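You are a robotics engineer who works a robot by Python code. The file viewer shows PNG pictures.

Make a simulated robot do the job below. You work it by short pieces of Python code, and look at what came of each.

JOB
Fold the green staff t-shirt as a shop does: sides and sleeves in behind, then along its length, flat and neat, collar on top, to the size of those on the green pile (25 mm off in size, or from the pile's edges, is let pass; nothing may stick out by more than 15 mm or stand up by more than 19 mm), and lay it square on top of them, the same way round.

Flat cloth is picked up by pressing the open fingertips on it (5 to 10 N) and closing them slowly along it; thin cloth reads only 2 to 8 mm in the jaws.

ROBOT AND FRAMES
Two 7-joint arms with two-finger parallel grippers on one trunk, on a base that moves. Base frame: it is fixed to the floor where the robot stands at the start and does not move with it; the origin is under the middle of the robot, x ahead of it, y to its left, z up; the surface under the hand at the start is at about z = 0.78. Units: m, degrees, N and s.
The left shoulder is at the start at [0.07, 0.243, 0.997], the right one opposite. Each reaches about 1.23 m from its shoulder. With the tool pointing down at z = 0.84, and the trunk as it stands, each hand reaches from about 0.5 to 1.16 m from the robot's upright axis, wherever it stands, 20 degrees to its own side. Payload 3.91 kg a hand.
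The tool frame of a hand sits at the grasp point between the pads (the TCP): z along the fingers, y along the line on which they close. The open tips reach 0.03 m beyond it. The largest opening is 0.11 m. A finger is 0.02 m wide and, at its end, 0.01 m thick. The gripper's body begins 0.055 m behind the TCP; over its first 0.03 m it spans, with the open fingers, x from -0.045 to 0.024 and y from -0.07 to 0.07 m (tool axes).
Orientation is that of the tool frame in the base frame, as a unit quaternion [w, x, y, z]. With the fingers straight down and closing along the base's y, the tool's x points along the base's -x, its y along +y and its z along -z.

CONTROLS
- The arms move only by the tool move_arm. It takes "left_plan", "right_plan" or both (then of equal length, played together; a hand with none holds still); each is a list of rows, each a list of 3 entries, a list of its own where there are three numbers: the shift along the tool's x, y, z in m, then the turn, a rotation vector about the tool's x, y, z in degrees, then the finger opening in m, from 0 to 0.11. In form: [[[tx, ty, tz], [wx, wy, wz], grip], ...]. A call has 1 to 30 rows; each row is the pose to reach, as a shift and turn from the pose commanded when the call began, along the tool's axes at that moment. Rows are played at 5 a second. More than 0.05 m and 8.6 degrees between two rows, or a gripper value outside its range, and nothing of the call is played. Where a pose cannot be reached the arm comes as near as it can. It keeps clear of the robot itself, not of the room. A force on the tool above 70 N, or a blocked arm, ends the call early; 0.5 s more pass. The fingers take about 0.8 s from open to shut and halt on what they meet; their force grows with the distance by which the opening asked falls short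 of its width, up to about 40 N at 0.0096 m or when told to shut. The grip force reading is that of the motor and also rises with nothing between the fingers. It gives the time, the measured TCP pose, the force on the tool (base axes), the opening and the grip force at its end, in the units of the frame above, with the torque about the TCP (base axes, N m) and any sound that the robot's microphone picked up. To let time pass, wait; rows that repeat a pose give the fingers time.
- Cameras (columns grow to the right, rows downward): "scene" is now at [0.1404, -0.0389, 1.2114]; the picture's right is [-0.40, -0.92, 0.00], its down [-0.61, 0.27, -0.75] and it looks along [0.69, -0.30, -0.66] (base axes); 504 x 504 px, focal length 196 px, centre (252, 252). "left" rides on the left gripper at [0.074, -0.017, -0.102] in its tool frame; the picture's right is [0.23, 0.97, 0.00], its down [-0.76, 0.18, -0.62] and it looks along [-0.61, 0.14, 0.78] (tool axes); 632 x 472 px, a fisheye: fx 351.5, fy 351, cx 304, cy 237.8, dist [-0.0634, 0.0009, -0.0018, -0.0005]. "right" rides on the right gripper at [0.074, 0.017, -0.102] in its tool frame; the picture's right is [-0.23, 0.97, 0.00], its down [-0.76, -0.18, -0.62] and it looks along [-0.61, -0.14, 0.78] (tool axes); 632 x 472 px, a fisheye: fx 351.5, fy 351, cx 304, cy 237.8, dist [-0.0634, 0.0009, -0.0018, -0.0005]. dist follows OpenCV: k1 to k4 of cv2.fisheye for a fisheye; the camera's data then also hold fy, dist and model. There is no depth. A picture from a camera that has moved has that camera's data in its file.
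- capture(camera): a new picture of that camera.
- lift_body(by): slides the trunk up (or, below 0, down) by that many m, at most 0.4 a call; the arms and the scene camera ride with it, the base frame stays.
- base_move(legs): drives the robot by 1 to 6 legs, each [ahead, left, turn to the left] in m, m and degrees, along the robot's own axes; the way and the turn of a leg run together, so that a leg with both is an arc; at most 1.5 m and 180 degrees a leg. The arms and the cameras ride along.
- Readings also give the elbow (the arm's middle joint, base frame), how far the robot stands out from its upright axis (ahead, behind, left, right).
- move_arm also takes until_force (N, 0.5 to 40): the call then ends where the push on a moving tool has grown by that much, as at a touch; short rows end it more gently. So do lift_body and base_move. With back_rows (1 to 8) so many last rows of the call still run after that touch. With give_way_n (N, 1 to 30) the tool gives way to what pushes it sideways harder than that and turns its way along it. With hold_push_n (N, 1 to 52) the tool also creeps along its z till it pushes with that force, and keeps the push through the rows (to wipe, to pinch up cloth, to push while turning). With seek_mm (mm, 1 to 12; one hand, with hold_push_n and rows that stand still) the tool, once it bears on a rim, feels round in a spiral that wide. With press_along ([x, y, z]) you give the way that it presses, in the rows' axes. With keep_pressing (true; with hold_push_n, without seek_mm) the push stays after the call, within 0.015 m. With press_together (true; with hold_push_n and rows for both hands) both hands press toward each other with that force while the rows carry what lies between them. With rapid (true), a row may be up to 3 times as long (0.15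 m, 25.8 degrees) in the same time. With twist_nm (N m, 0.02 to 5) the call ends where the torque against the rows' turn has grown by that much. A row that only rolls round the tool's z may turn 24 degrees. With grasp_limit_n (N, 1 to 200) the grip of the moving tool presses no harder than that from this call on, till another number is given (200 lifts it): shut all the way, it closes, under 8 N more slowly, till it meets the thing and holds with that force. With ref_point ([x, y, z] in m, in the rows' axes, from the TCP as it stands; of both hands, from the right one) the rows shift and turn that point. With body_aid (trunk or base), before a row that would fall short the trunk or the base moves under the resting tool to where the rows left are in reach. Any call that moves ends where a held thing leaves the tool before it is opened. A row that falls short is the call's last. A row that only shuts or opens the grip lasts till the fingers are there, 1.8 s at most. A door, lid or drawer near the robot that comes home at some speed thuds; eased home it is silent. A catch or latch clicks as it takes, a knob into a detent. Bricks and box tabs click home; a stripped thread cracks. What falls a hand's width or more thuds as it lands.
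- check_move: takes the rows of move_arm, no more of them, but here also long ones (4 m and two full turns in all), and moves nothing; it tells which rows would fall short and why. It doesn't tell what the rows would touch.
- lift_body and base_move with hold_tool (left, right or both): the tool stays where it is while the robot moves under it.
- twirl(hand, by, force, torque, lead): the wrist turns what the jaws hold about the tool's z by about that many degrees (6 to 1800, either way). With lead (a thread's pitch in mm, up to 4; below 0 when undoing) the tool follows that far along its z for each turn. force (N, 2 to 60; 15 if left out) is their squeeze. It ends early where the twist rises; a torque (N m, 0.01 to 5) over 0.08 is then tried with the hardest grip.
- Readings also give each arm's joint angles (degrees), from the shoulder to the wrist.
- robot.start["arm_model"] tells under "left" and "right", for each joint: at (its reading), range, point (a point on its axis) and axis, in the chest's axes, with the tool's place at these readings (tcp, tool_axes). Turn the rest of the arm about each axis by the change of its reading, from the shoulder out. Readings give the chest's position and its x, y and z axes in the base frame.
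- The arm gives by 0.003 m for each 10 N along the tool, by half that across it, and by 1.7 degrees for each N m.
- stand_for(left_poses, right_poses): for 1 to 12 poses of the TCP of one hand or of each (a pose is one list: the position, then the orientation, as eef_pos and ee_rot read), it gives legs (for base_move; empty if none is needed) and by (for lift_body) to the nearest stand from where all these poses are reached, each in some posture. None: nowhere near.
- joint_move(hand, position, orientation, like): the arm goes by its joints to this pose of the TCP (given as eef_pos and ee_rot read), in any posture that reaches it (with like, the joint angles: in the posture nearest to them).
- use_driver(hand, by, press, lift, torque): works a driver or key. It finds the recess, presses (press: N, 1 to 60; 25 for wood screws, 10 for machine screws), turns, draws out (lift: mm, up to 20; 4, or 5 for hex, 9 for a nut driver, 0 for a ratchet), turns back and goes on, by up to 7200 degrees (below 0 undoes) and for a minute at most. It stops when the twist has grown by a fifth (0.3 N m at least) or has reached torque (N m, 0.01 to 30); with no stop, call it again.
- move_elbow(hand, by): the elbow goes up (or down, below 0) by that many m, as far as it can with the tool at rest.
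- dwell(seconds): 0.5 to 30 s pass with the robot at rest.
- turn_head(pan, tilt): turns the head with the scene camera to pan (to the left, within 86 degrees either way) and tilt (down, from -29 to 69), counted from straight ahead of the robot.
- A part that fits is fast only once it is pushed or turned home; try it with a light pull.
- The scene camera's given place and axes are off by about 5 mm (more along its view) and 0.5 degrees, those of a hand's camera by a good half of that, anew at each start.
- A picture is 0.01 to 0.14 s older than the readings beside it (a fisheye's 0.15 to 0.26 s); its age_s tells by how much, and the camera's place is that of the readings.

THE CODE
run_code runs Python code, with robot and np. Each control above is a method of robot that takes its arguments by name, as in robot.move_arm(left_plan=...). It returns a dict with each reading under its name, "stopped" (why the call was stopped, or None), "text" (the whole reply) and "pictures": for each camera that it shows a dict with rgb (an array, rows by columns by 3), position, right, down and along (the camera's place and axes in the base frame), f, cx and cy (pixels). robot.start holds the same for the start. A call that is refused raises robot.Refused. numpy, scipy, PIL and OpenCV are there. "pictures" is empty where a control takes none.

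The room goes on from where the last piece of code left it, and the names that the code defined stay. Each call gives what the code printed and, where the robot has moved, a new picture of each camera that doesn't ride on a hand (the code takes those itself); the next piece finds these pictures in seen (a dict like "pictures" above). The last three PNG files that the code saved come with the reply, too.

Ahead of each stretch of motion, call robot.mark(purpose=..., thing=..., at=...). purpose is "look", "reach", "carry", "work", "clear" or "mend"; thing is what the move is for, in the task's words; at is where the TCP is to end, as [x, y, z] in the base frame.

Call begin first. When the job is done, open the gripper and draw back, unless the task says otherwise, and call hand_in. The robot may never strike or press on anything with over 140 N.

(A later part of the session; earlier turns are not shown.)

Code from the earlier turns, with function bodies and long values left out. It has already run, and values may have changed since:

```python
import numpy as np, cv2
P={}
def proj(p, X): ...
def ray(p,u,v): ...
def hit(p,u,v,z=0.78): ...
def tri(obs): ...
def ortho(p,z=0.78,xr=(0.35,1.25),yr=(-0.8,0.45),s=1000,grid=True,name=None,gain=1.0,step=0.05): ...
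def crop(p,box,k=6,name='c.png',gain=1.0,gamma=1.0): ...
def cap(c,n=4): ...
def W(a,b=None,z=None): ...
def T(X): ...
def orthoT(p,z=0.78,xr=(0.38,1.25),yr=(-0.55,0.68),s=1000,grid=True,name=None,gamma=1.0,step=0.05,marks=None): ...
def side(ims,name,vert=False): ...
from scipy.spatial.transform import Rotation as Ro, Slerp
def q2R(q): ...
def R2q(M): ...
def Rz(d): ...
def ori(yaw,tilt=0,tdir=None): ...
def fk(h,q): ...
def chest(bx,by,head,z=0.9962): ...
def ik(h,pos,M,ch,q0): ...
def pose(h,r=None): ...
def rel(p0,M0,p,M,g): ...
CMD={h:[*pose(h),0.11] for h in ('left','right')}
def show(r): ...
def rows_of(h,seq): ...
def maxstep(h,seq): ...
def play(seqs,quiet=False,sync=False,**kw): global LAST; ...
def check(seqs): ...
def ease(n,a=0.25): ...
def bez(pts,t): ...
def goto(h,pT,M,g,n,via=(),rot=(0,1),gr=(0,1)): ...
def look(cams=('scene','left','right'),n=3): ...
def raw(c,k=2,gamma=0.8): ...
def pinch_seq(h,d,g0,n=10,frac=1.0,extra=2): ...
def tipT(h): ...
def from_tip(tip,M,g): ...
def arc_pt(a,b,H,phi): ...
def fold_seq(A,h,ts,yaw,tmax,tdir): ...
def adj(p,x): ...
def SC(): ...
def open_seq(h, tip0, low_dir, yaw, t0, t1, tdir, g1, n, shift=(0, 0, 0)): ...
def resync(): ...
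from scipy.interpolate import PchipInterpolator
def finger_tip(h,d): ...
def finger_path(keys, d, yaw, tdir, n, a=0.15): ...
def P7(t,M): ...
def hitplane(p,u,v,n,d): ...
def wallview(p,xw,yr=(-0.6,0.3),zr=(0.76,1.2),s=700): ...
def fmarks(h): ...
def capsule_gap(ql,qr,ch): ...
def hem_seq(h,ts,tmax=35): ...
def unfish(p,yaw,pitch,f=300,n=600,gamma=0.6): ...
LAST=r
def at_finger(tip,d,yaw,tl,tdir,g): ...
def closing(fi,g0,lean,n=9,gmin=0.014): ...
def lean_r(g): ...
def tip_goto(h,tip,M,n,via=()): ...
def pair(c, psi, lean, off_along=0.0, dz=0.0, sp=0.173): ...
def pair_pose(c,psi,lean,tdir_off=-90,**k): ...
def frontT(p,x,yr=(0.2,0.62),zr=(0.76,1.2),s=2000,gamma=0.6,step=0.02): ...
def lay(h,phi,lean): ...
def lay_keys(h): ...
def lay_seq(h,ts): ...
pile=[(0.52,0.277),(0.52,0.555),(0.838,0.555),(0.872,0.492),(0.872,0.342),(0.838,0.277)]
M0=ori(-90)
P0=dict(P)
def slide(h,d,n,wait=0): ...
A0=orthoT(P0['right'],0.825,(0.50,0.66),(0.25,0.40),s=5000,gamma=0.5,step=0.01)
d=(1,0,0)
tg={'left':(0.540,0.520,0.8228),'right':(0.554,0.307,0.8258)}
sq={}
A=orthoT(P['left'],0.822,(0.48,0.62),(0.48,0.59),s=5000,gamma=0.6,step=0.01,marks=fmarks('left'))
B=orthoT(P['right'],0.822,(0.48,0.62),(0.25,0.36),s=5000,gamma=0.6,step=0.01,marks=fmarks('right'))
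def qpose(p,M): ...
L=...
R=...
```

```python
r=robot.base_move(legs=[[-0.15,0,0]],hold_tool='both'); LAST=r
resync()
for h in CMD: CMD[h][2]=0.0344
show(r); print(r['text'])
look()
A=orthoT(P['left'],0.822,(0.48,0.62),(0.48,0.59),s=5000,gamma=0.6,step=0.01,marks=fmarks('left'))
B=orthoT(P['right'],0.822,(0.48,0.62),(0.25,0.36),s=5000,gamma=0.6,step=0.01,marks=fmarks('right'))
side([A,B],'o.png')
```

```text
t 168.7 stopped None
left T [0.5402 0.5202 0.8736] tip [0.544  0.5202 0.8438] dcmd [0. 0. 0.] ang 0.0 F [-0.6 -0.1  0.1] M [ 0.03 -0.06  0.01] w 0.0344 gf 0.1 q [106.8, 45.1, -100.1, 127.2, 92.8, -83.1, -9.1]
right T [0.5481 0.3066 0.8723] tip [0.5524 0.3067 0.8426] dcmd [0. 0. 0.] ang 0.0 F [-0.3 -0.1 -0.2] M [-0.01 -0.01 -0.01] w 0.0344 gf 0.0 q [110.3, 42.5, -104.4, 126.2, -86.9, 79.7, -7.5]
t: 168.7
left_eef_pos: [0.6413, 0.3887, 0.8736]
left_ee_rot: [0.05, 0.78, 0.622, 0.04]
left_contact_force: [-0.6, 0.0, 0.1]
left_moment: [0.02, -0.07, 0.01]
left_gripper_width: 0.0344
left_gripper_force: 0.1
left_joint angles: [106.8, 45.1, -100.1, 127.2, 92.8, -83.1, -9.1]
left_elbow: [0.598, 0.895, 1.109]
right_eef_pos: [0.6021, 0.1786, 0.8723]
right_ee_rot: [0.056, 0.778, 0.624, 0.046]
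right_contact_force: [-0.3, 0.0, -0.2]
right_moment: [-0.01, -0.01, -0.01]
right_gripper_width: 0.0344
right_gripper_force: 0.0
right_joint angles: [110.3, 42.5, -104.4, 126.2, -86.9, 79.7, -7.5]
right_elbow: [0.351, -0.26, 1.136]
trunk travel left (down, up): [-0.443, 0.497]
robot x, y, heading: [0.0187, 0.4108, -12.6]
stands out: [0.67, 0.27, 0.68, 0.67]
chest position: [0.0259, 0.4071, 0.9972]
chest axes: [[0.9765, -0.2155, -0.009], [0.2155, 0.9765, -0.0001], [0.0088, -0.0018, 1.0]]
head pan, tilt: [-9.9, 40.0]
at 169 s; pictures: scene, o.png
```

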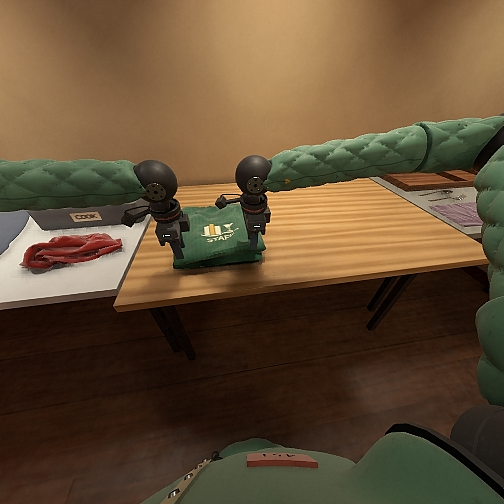

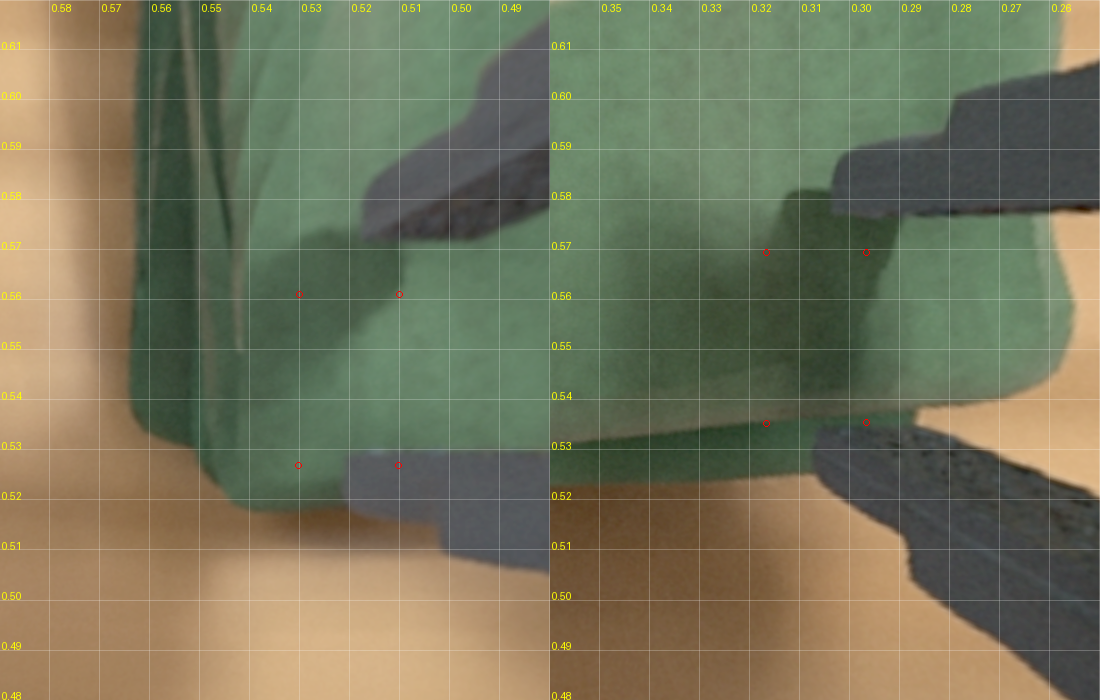

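```python
tg={'left':(0.541,0.520,0.8228),'right':(0.558,0.307,0.8258)}
ln={'left':15,'right':13.5}; g0={'left':0.042,'right':0.046}
sq={}
for h in tg:
    a=finger_tip(h,d); b=tg[h]; l0=np.degrees(np.arcsin(T(CMD[h][1][:,2])[0])); print(h,a,l0)
    keys=[(0,*a,l0,0.0344),(0.5,b[0]+0.001,b[1],0.845,ln[h]-1,g0[h]-0.001),(1,*b,ln[h],g0[h])]
    sq[h]=finger_path(keys,d,-90,0,7)
check(sq)
txt=robot.check_move(**{h+'_plan':rows_of(h,s) for h,s in sq.items()})['text']
if 'short' not in txt:
    r=play(sq)
    look()
    A=orthoT(P['left'],0.822,(0.48,0.62),(0.48,0.59),s=5000,gamma=0.6,step=0.01,marks=fmarks('left'))
    B=orthoT(P['right'],0.822,(0.48,0.62),(0.25,0.36),s=5000,gamma=0.6,step=0.01,marks=fmarks('right'))
    side([A,B],'o.png')
    side([raw('left',1.3,0.7),raw('right',1.3,0.7)],'h.png')
    crop(P['scene'],(160,195,280,280),10,'s.png',gamma=0.7)
    print(fmarks('left'), fmarks('right'))
```

```text
left [0.56105005 0.52012517 0.84604498] 7.344723183780936
right [0.56946063 0.30670922 0.84510152] 8.311298410759056
left max step [0.01  2.522] 7
right max step [0.008 1.54 ] 7
every row is in reach
t 170.5 stopped None
left T [0.513  0.5199 0.8461] tip [0.5208 0.5199 0.8171] dcmd [ 0.  -0.1 -0.2] ang 0.23 F [-0.4 -0.1  0.6] M [ 0.   -0.06  0.01] w 0.0422 gf 0.2 q [105.4, 46.0, -101.7, 133.9, 81.6, -81.6, -2.0]
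right T [0.5286 0.3064 0.8492] tip [0.5357 0.3064 0.8201] dcmd [-0.1 -0.6 -0.4] ang 0.24 F [-0.5  0.2  0.1] M [-0.02 -0.07  0.01] w 0.0444 gf 0.1 q [109.2, 43.1, -105.6, 131.1, -95.3, 78.3, -1.7]
[array([0.50038105, 0.51001016, 0.81161057]), array([0.50043038, 0.53001004, 0.81166214]), array([0.54112123, 0.5098813 , 0.82261335]), array([0.54117056, 0.52988117, 0.82266491])] [array([0.51412896, 0.29642596, 0.81477931]), array([0.51411988, 0.31642595, 0.81479792]), array([0.55726056, 0.29643576, 0.82531616]), array([0.55725147, 0.31643575, 0.82533477])]
at 171 s; pictures: scene, o.png, h.png, s.png
```

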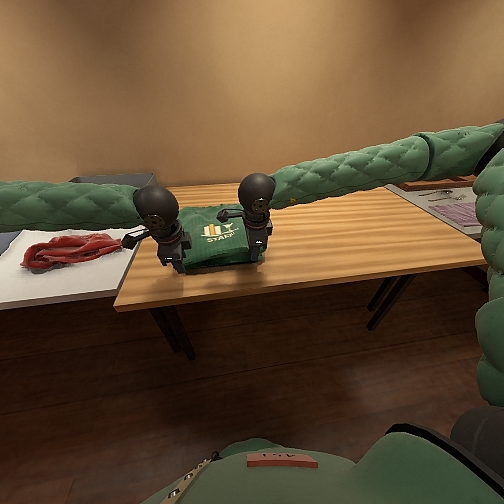

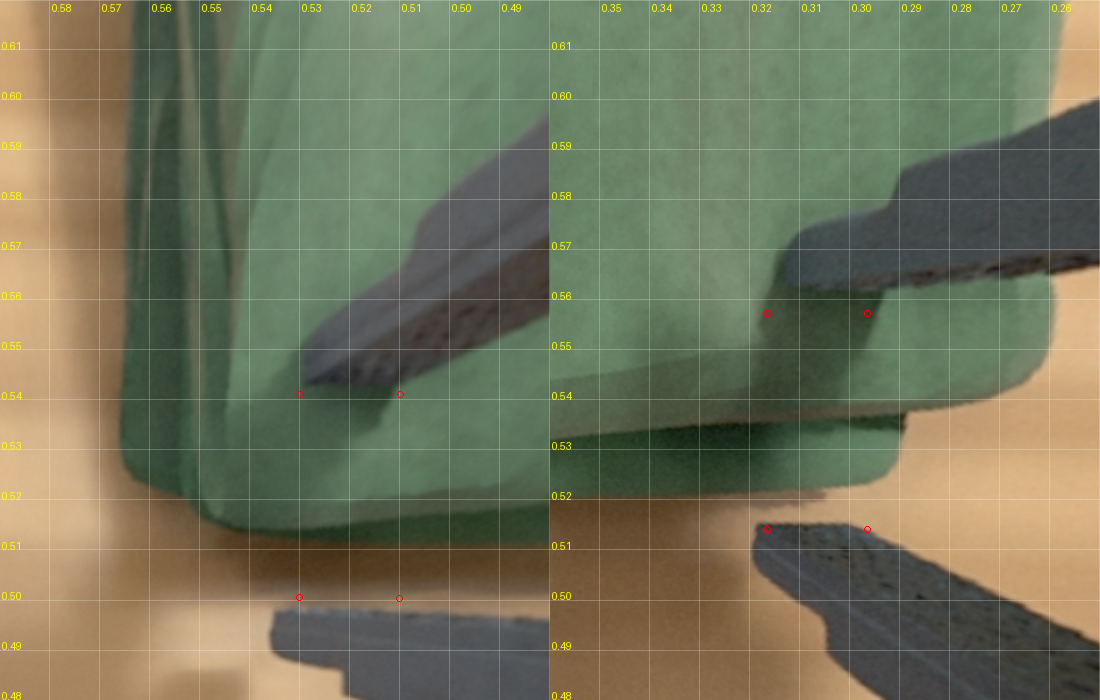

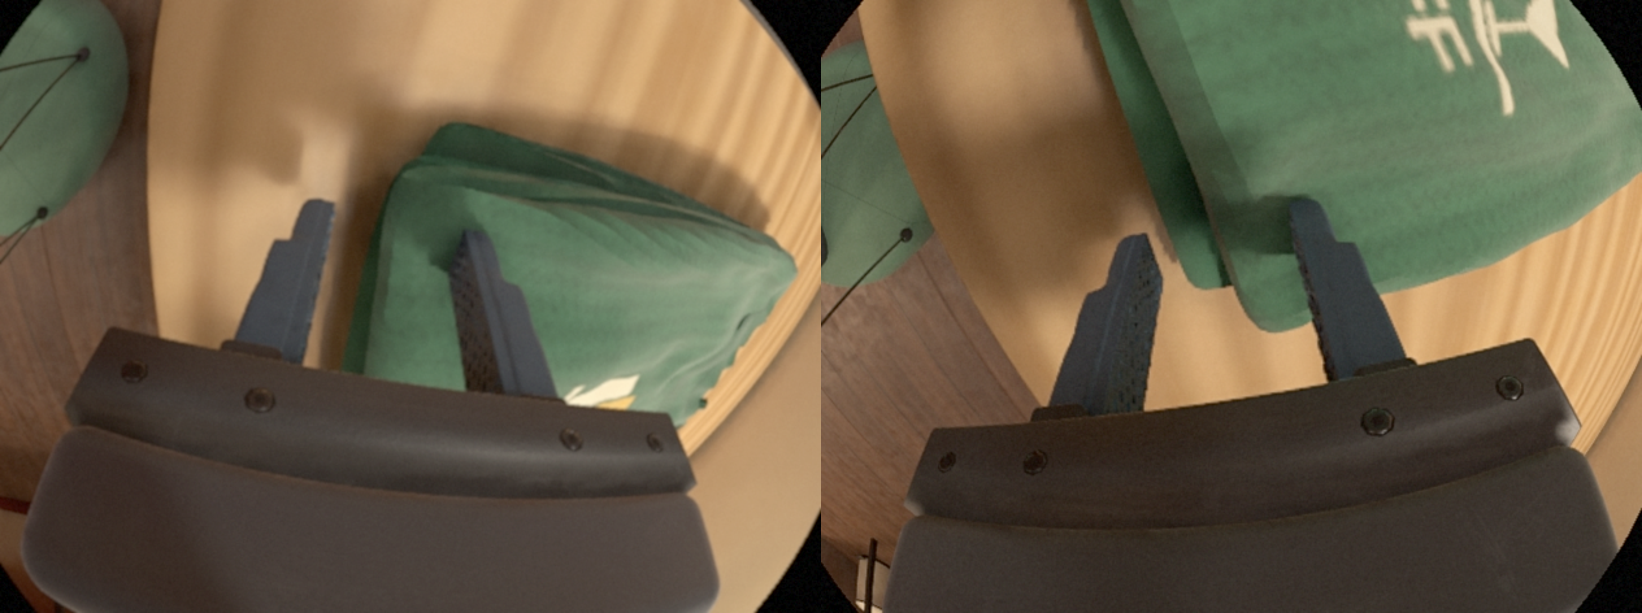

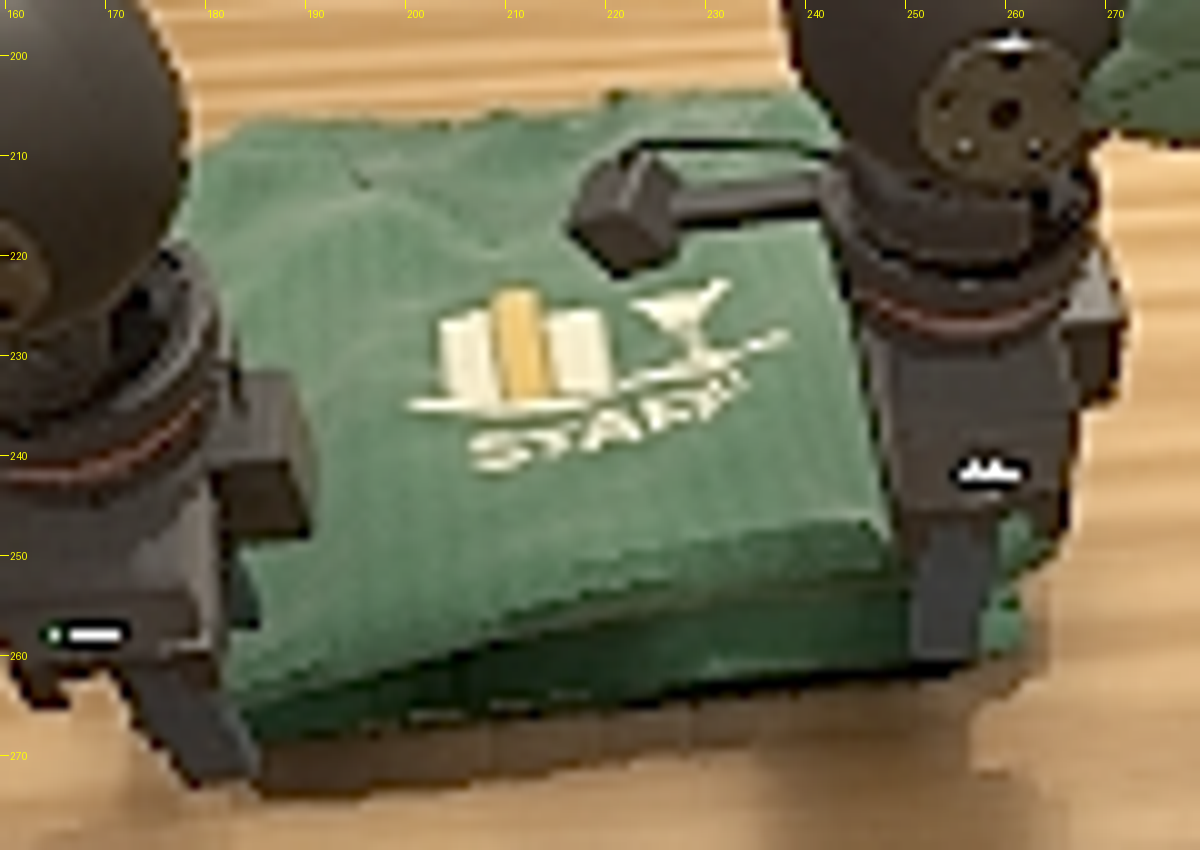

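```python
robot.mark(purpose='mend',thing='green staff t-shirt: pinch its fold to square it on the pile',at=W(0.532,0.520,0.850).tolist())
tg2={'left':(0.541,0.520,0.8217),'right':(0.558,0.307,0.8228)}
ln2={'left':13.5,'right':9.5}
sq={}
for h in tg:
    a=finger_tip(h,d); b=tg2[h]
    keys=[(0,*a,ln[h],g0[h]),(0.15,*b,ln2[h],g0[h]-0.004),(0.6,*b,ln2[h]+1.5,0.02),(1,*b,ln2[h]+4,0.007)]
    s=finger_path(keys,d,-90,0,10,a=0.05)
    s+= [(s[-1][0],s[-1][1],0.0)]*2
    sq[h]=s
check(sq)
r=play(sq)
look()
side([raw('left',1.3,0.7),raw('right',1.3,0.7)],'h.png')
crop(P['scene'],(160,195,280,280),10,'s.png',gamma=0.7)
```

```text
left max step [0.002 1.259] 12
right max step [3.000e-03 3.343e+00] 12
every row is in reach
t 178.2 stopped None
left T [0.5282 0.52   0.8491] tip [0.5373 0.5199 0.8205] dcmd [-0.4  0.  -0.2] ang 0.4 F [-0.5 -0.   0.5] M [-0.01 -0.01  0.01] w 0.0 gf 12.8 q [105.9, 46.0, -102.3, 133.1, 79.3, -80.6, -2.3]
right T [0.5479 0.3065 0.8509] tip [0.5549 0.3064 0.8217] dcmd [ 0.3 -0.5 -0.3] ang 0.12 F [-0.9  0.2  0.5] M [-0.04 -0.02 -0.01] w 0.0041 gf 40.1 q [109.4, 42.6, -106.0, 128.6, -94.6, 78.0, -4.0]
at 178 s; pictures: scene, h.png, s.png
```

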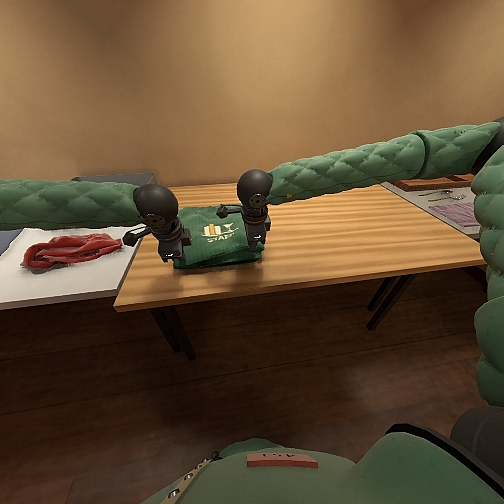

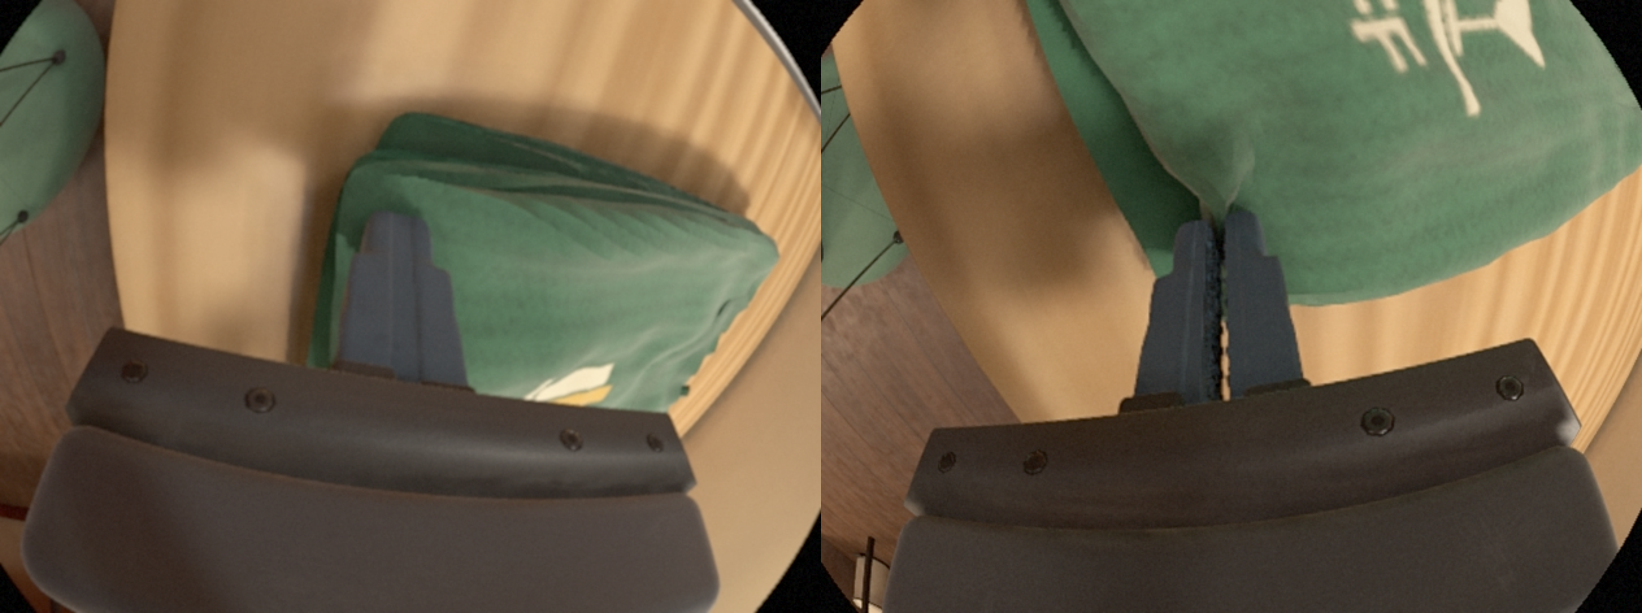

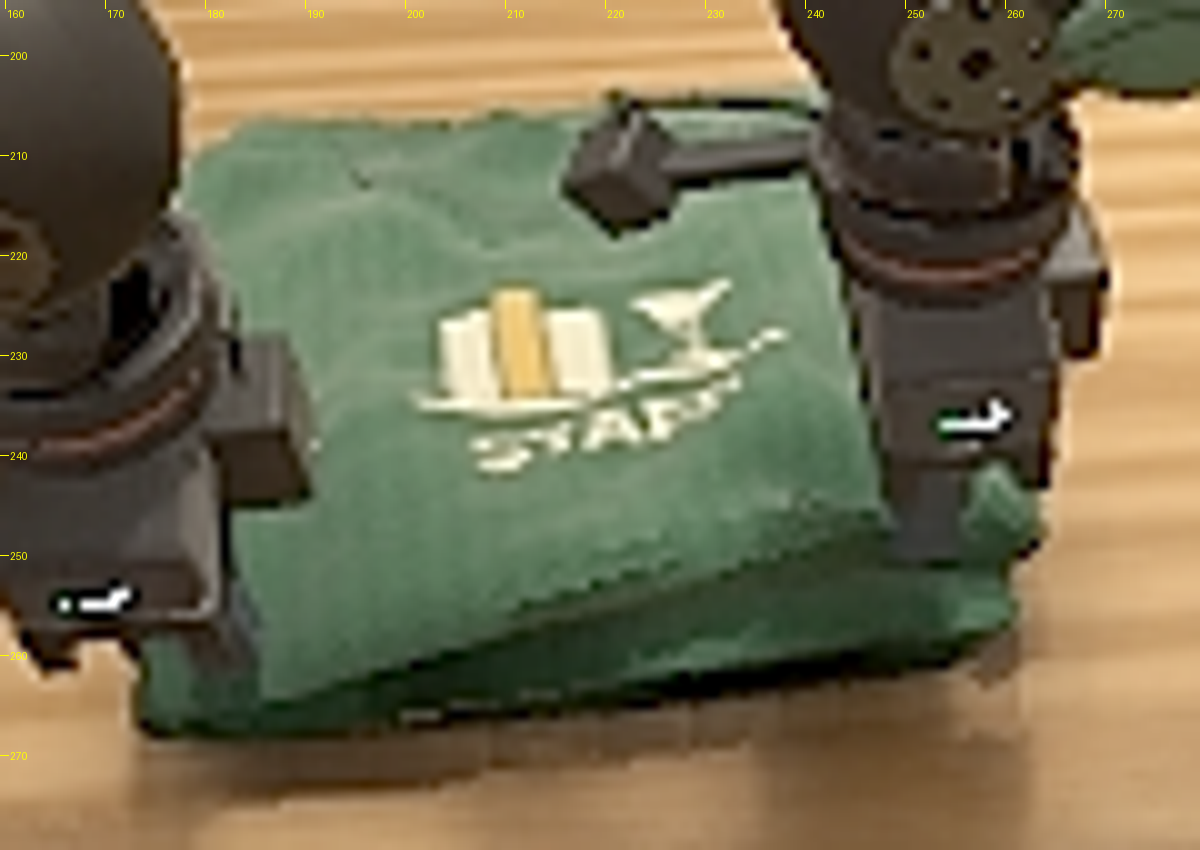

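```python
robot.mark(purpose='mend',thing='green staff t-shirt: pinch its fold again with the left hand',at=W(0.515,0.519,0.842).tolist())
h='left'
CMD[h][2]=0.0
a=finger_tip(h,d); print(a)
keys=[(0,*a,17.5,0.0),(0.3,a[0]+0.002,0.5195,0.835,17.5,0.008),(0.7,0.543,0.519,0.835,17,0.040),(1,0.543,0.519,0.8215,17,0.042)]
s=finger_path(keys,d,-90,0,8)
check({h:s})
r=play({h:s})
r=play({h:[tuple(CMD[h])]*3},hold_push_n=5,sync=True)
look()
print(fmarks('left'))
A=orthoT(P['left'],0.816,(0.48,0.62),(0.46,0.59),s=5000,gamma=0.6,step=0.01,marks=fmarks('left'))
side([A,raw('left',1.5,0.7)],'h.png')
crop(P['scene'],(160,195,280,280),10,'s.png',gamma=0.7)
```

```text
[0.53766199 0.52       0.82064753]
left max step [0.007 0.218] 8
every row is in reach
t 180.3 stopped None
left T [0.5141 0.5188 0.8442] tip [0.5229 0.5187 0.8155] dcmd [-0.  -0.2  0.2] ang 0.26 F [-0.3  0.   0.4] M [-0.   -0.08  0.01] w 0.0411 gf 0.1 q [105.3, 46.0, -102.0, 134.5, 79.3, -81.1, -1.0]
right T [0.5476 0.3069 0.8511] tip [0.5546 0.3069 0.8219] dcmd [ 0.  -0.1 -0.1] ang 0.12 F [-0.9 -0.1  0.5] M [-0.   -0.03  0.  ] w 0.0041 gf 40.0 q [109.4, 42.6, -106.0, 128.6, -94.6, 78.0, -3.9]
t 181.2 stopped None
left T [0.515  0.5193 0.8408] tip [0.5238 0.5192 0.8121] dcmd [0. 0. 0.] ang 0.0 F [-0.5 -0.1  1.1] M [-0.02 -0.1   0.01] w 0.0411 gf 0.4 q [105.0, 46.1, -102.2, 134.4, 78.9, -81.0, -1.0]
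right T [0.5476 0.3068 0.8511] tip [0.5546 0.3068 0.8219] dcmd [ 0.1 -0.2 -0.1] ang 0.12 F [-1.  -0.   0.5] M [-0.01 -0.04  0.  ] w 0.0041 gf 40.1 q [109.4, 42.6, -106.0, 128.6, -94.6, 78.0, -3.9]
[array([0.50414896, 0.50923073, 0.80613123]), array([0.50419739, 0.52923053, 0.8060574 ]), array([0.54344363, 0.50918005, 0.8181785 ]), array([0.54349205, 0.52917985, 0.81810467])]
at 182 s; pictures: scene, h.png, s.png
```

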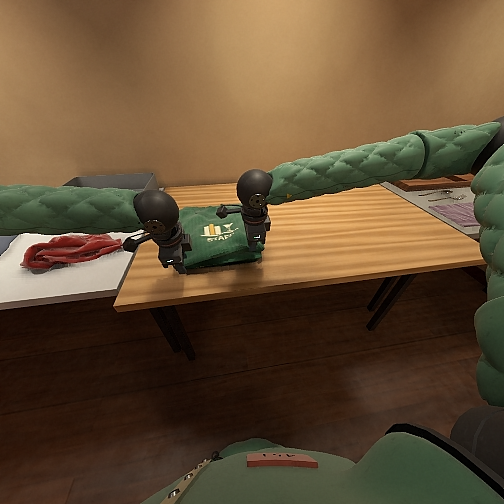

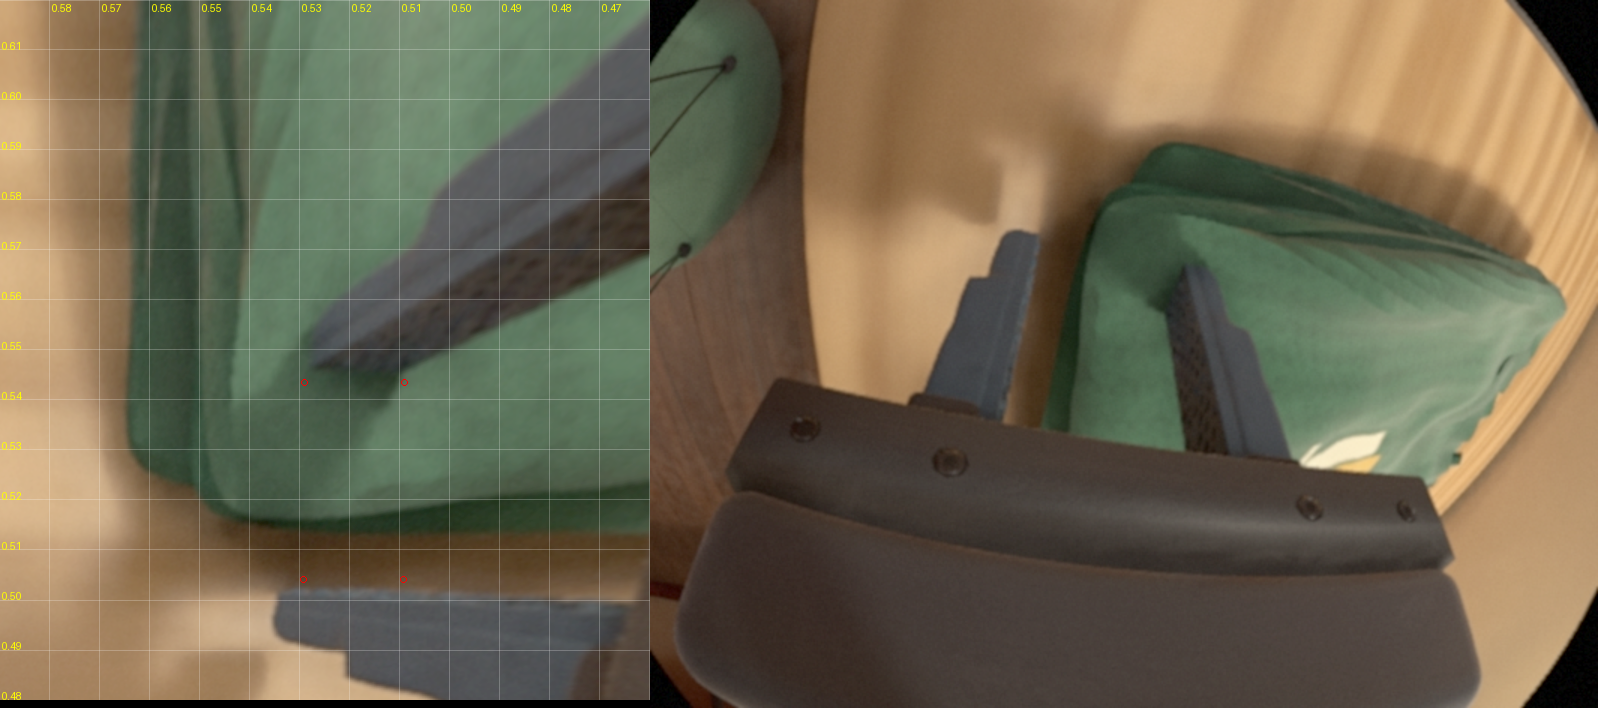

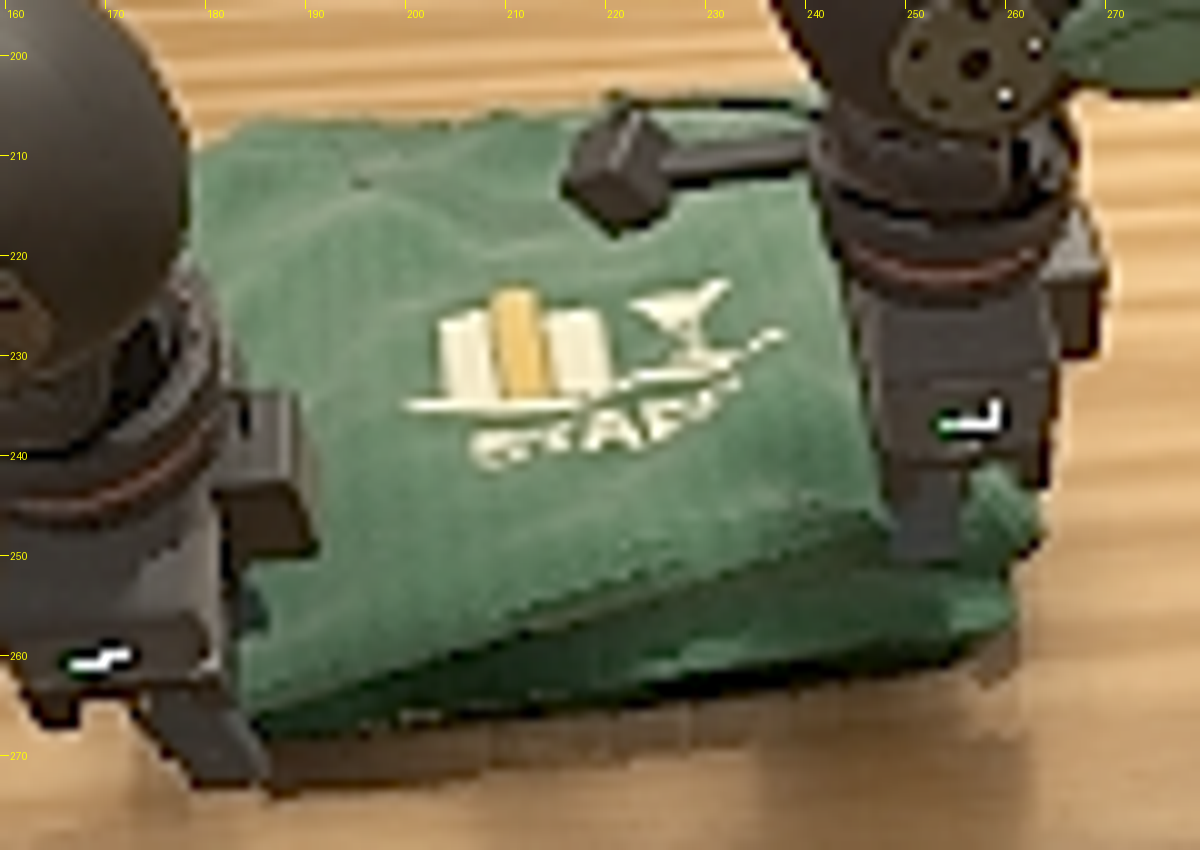

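```python
robot.mark(purpose='mend',thing='green staff t-shirt: pinch its fold again with the left hand',at=W(0.531,0.519,0.846).tolist())
CMD[h][2]=0.042
a=finger_tip(h,d); print(a)
keys=[(0,*a,17,0.042),(0.5,*a,17,0.024),(1,*a,18,0.007)]
s=finger_path(keys,d,-90,0,8,a=0.05); s+=[(s[-1][0],s[-1][1],0.0)]*2
r=play({h:s},until_force=5)
look()
side([raw('left',1.3,0.7),raw('right',1.3,0.7)],'h.png')
crop(P['scene'],(160,195,280,280),10,'s.png',gamma=0.7)
```

```text
[0.54389807 0.5191794  0.81827349]
t 184.2 stopped None
left T [0.5313 0.5191 0.8454] tip [0.5405 0.5192 0.8169] dcmd [-0.  -0.1 -0.3] ang 0.2 F [-0.6 -0.3  1.1] M [-0.    0.01  0.02] w 0.0022 gf 39.8 q [105.0, 45.7, -102.0, 132.8, 78.3, -81.3, -2.0]
right T [0.5476 0.3068 0.8511] tip [0.5546 0.3068 0.8219] dcmd [ 0.1 -0.2 -0.1] ang 0.12 F [-0.9  0.1  0.4] M [-0.01 -0.04  0.  ] w 0.0041 gf 40.1 q [109.4, 42.6, -106.0, 128.6, -94.6, 78.0, -3.9]
at 184 s; pictures: scene, h.png, s.png
```

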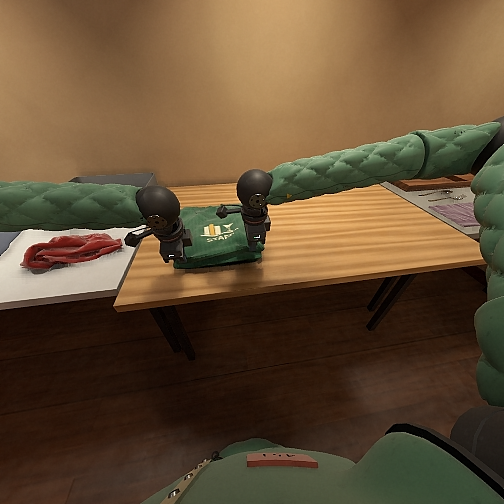

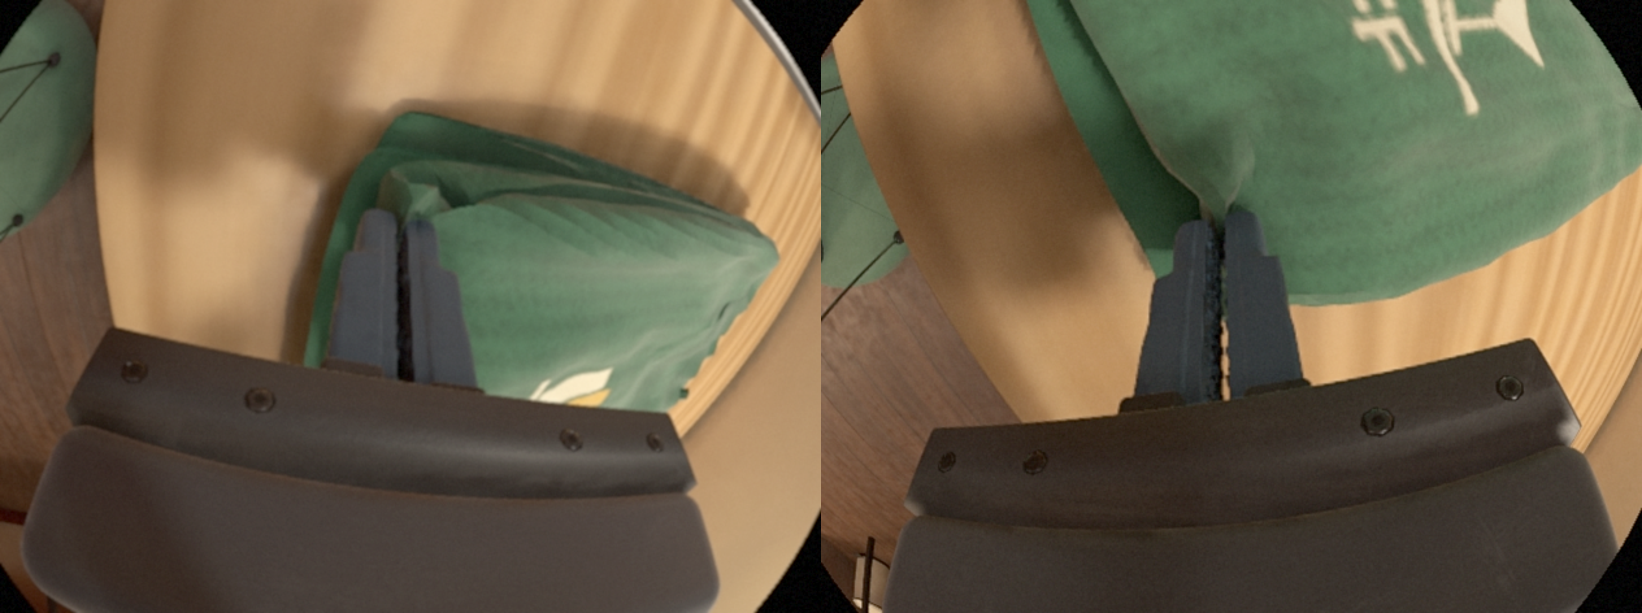

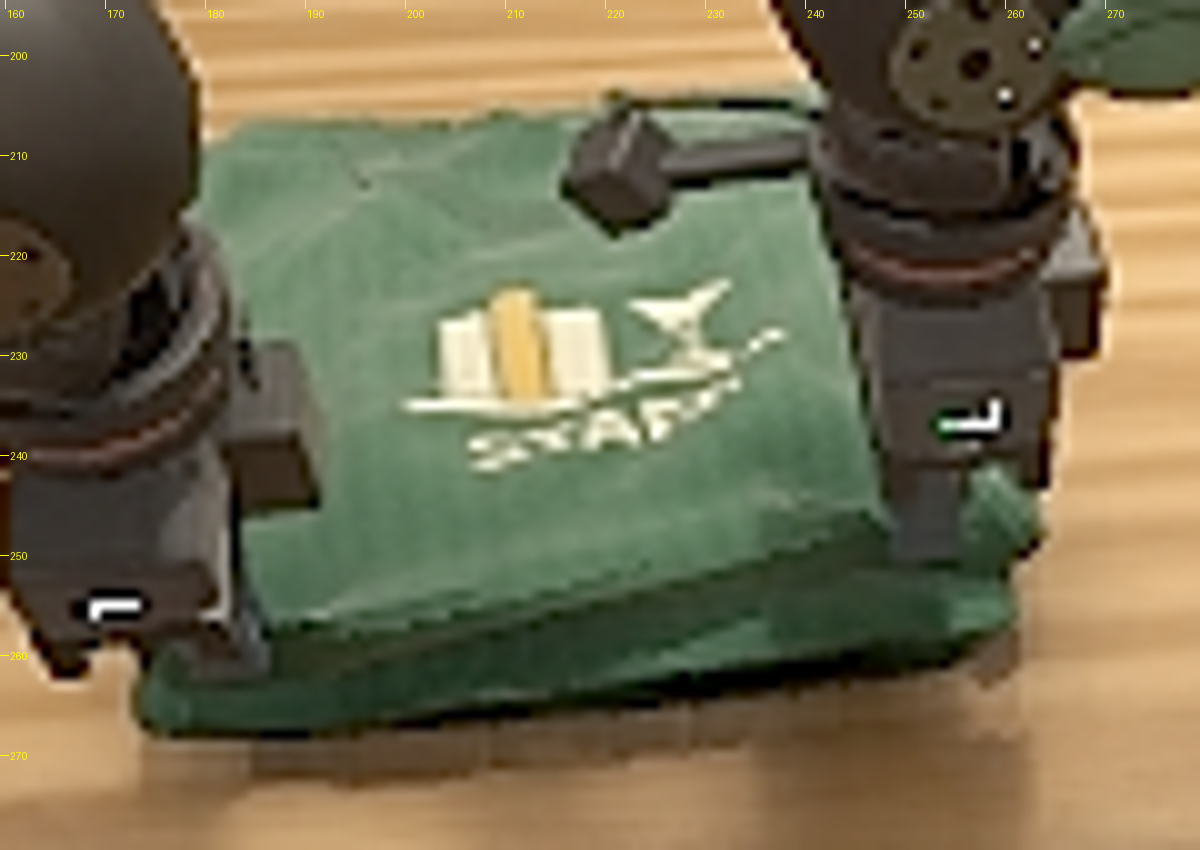

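```python
robot.mark(purpose='mend',thing='green staff t-shirt: draw it square on the pile by its fold',at=W(0.49,0.525,0.852).tolist())
P0=dict(P); S0=SC()
def tipmove(h,keys,n,tdir=0,g=0.0,yaw=-90):
    k=np.array(keys,float); f=PchipInterpolator(k[:,0],k[:,1:]); out=[]
    for t in ease(n):
        x,y,z,tl=f(t); out.append(from_tip(np.array([x,y,z]),ori(yaw,tl,tdir),g))
    return out
def leanof(h): return np.degrees(np.arcsin(T(CMD[h][1][:,2])[0]))
a=tipT('left'); b=tipT('right')
sq={'left':tipmove('left',[(0,*a,leanof('left')),(0.35,a[0]-0.008,a[1]+0.002,0.824,22),(1,a[0]-0.030,a[1]+0.006,0.825,32)],8),
    'right':tipmove('right',[(0,*b,leanof('right')),(0.35,b[0]-0.010,b[1]+0.002,0.827,19),(1,b[0]-0.036,b[1]+0.006,0.827,32)],8)}
check(sq)
txt=robot.check_move(**{h+'_plan':rows_of(h,s) for h,s in sq.items()})['text']
if 'short' not in txt:
    r=play(sq)
    look()
    side([raw('left',1.3,0.7),raw('right',1.3,0.7)],'h.png')
    side([orthoT(S0,0.825,(0.45,0.95),(0.22,0.62),s=1800,gamma=0.7,marks=pile),orthoT(SC(),0.825,(0.45,0.95),(0.22,0.62),s=1800,gamma=0.7,marks=pile)],'s.png')
    A0=orthoT(P0['left'],0.822,(0.48,0.92),(0.26,0.60),s=2000,gamma=0.7,step=0.02,marks=pile)
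    A=orthoT(P['left'],0.822,(0.48,0.92),(0.26,0.60),s=2000,gamma=0.7,step=0.02,marks=pile)
    side([A0,A],'o.png')
```

```text
left max step [0.006 2.383] 8
right max step [0.008 3.084] 8
every row is in reach
t 186.4 stopped None
left T [0.4953 0.5249 0.8502] tip [0.5111 0.525  0.8247] dcmd [ 0.6 -0.2 -0.2] ang 0.3 F [0.8 0.1 0.4] M [-0.    0.09  0.  ] w 0.0022 gf 40.5 q [105.8, 47.1, -103.7, 142.1, 62.6, -83.5, 7.9]
right T [0.5029 0.3128 0.8522] tip [0.5188 0.3128 0.8268] dcmd [ 0.2 -0.2 -0.2] ang 0.19 F [ 0.1  0.  -0.2] M [-0.01 -0.06 -0.02] w 0.0037 gf 40.4 q [110.7, 41.9, -108.4, 140.3, -116.1, 80.9, 12.1]
at 186 s; pictures: scene, h.png, s.png, o.png
```

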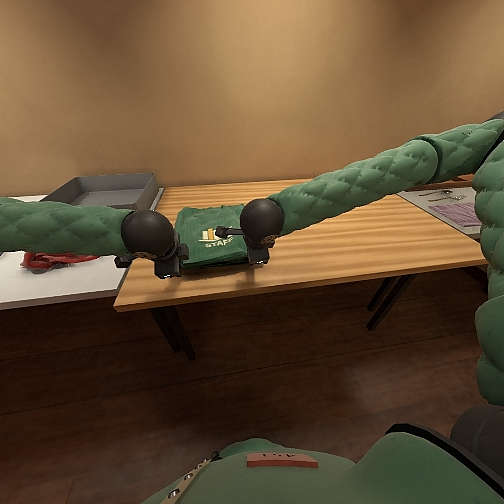

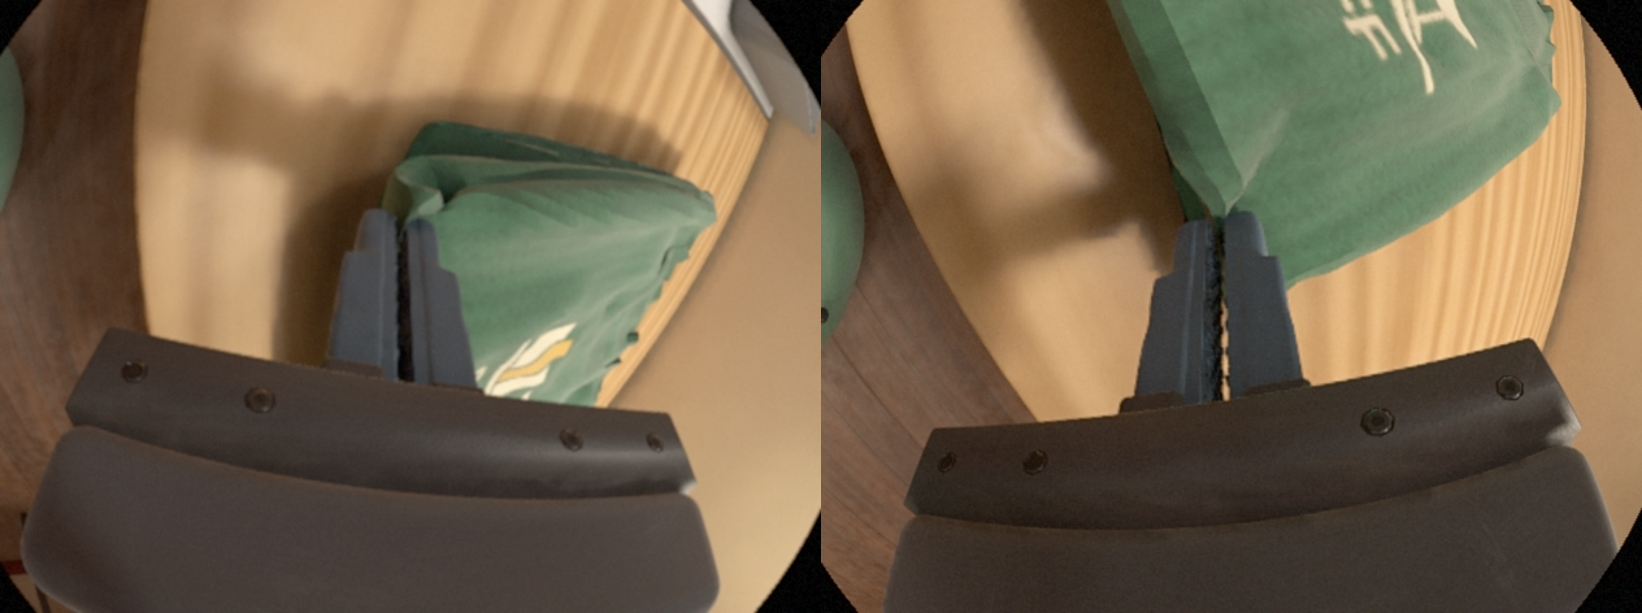

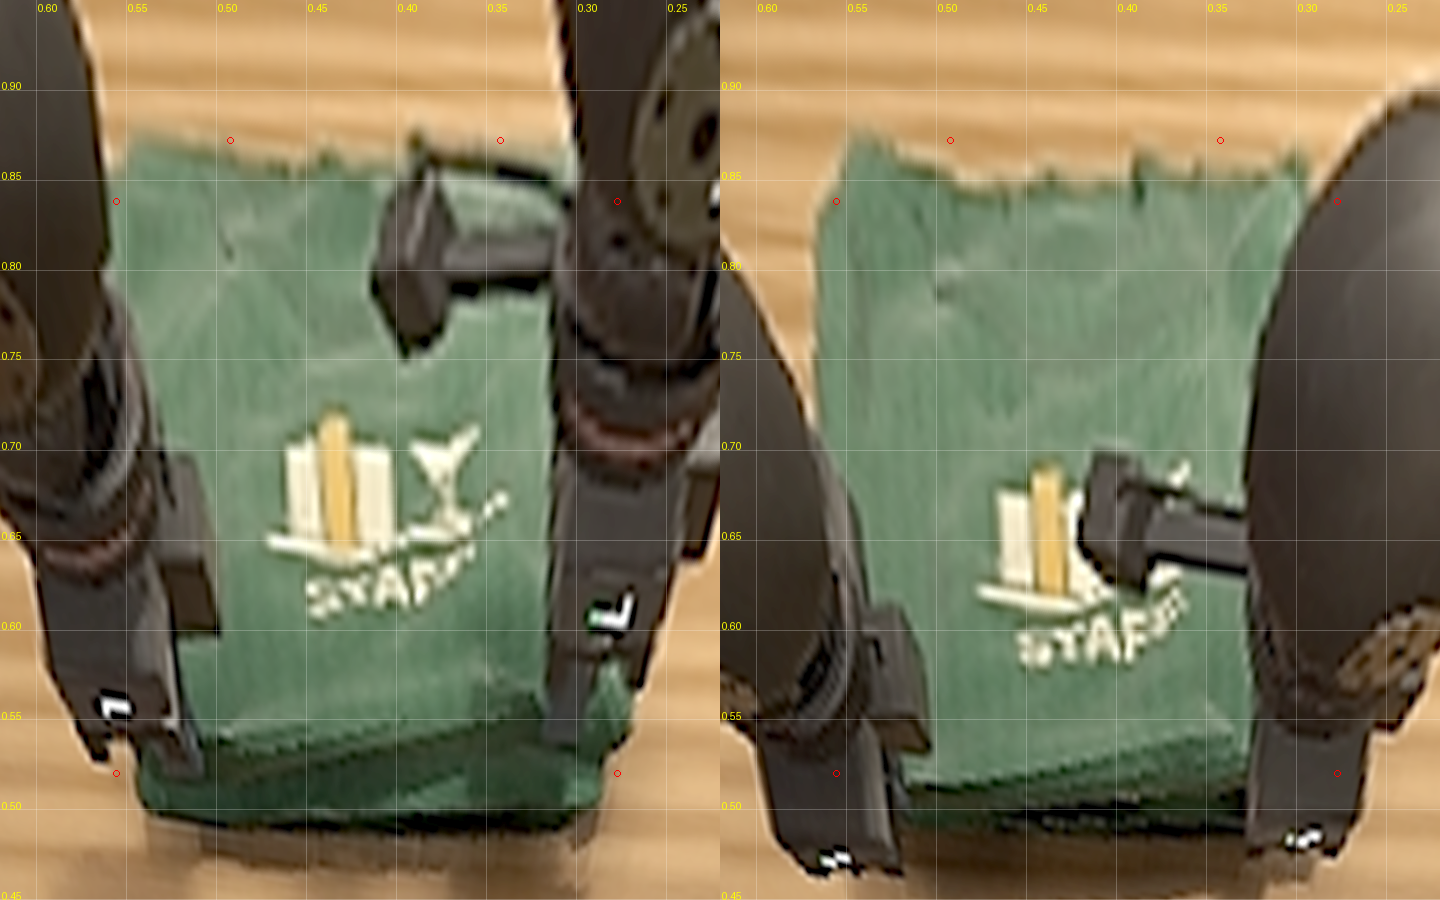

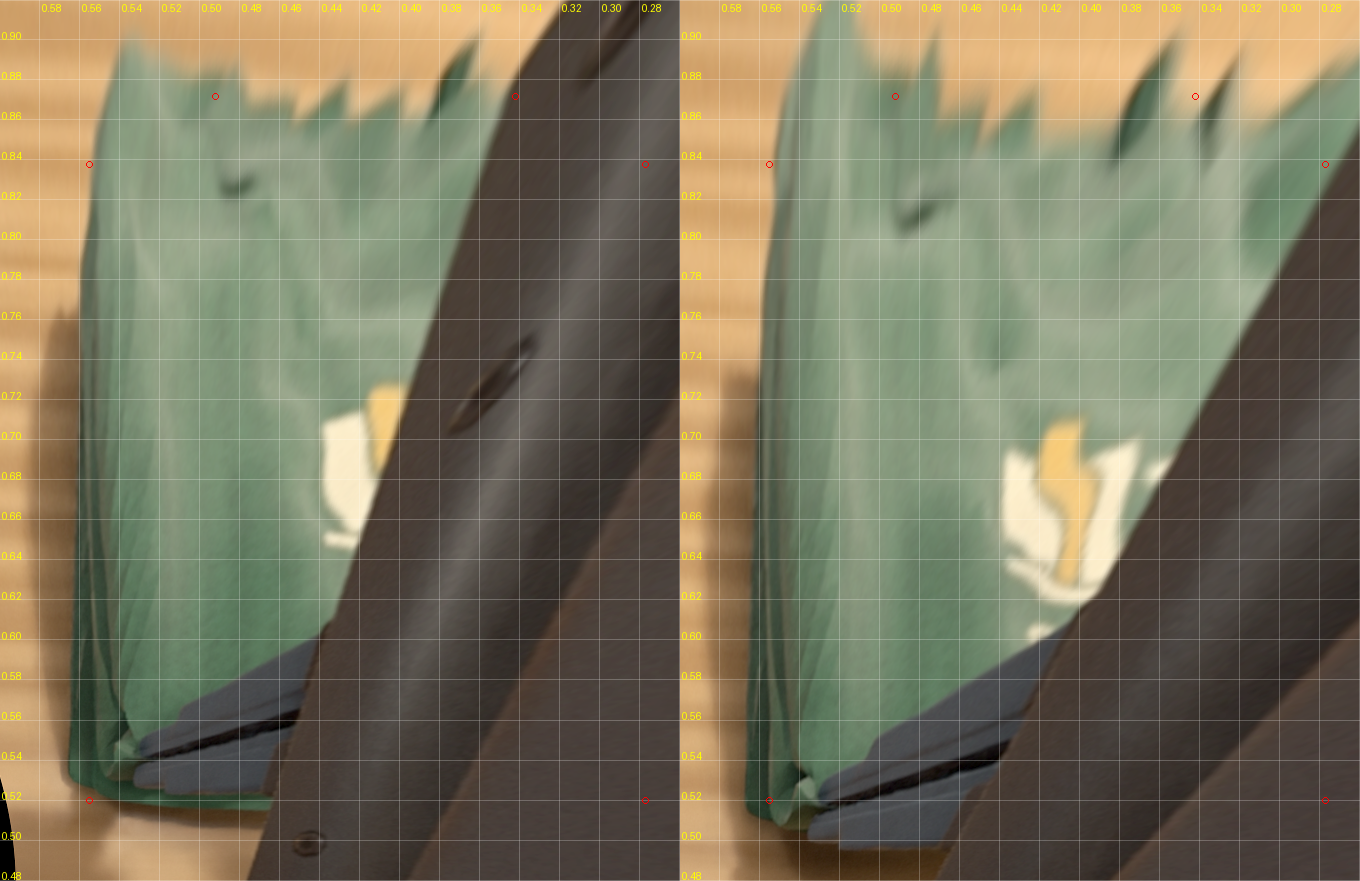

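```python
for c in ('scene','left','right'): print(c,T(np.array(P[c]['position'])),T(np.array(P0[c]['position'])))
A=crop(P['left'],(440,120,580,330),5,'c.png',gamma=0.9)
B=crop(P['right'],(470,0,600,210),5,'c.png',gamma=0.9)
side([A,B],'h.png')
crop(P['scene'],(168,198,252,240),16,'s.png',gamma=0.9)
side([frontT] and [orthoT(P['right'],0.825,(0.70,0.95),(0.24,0.60),s=2500,gamma=0.8,step=0.02,marks=pile),orthoT(P['left'],0.825,(0.70,0.95),(0.24,0.60),s=2500,gamma=0.8,step=0.02,marks=pile)],'o.png',vert=True)
```

```text
scene [0.07378893 0.38852773 1.2141    ] [0.07400603 0.38847414 1.2141    ]
left [0.42707026 0.59986576 0.9294    ] [0.48369674 0.59376564 0.939     ]
right [0.46381379 0.38724175 0.9478    ] [0.54105981 0.38107307 0.9545    ]
at 186 s; pictures: h.png, s.png, o.png
```

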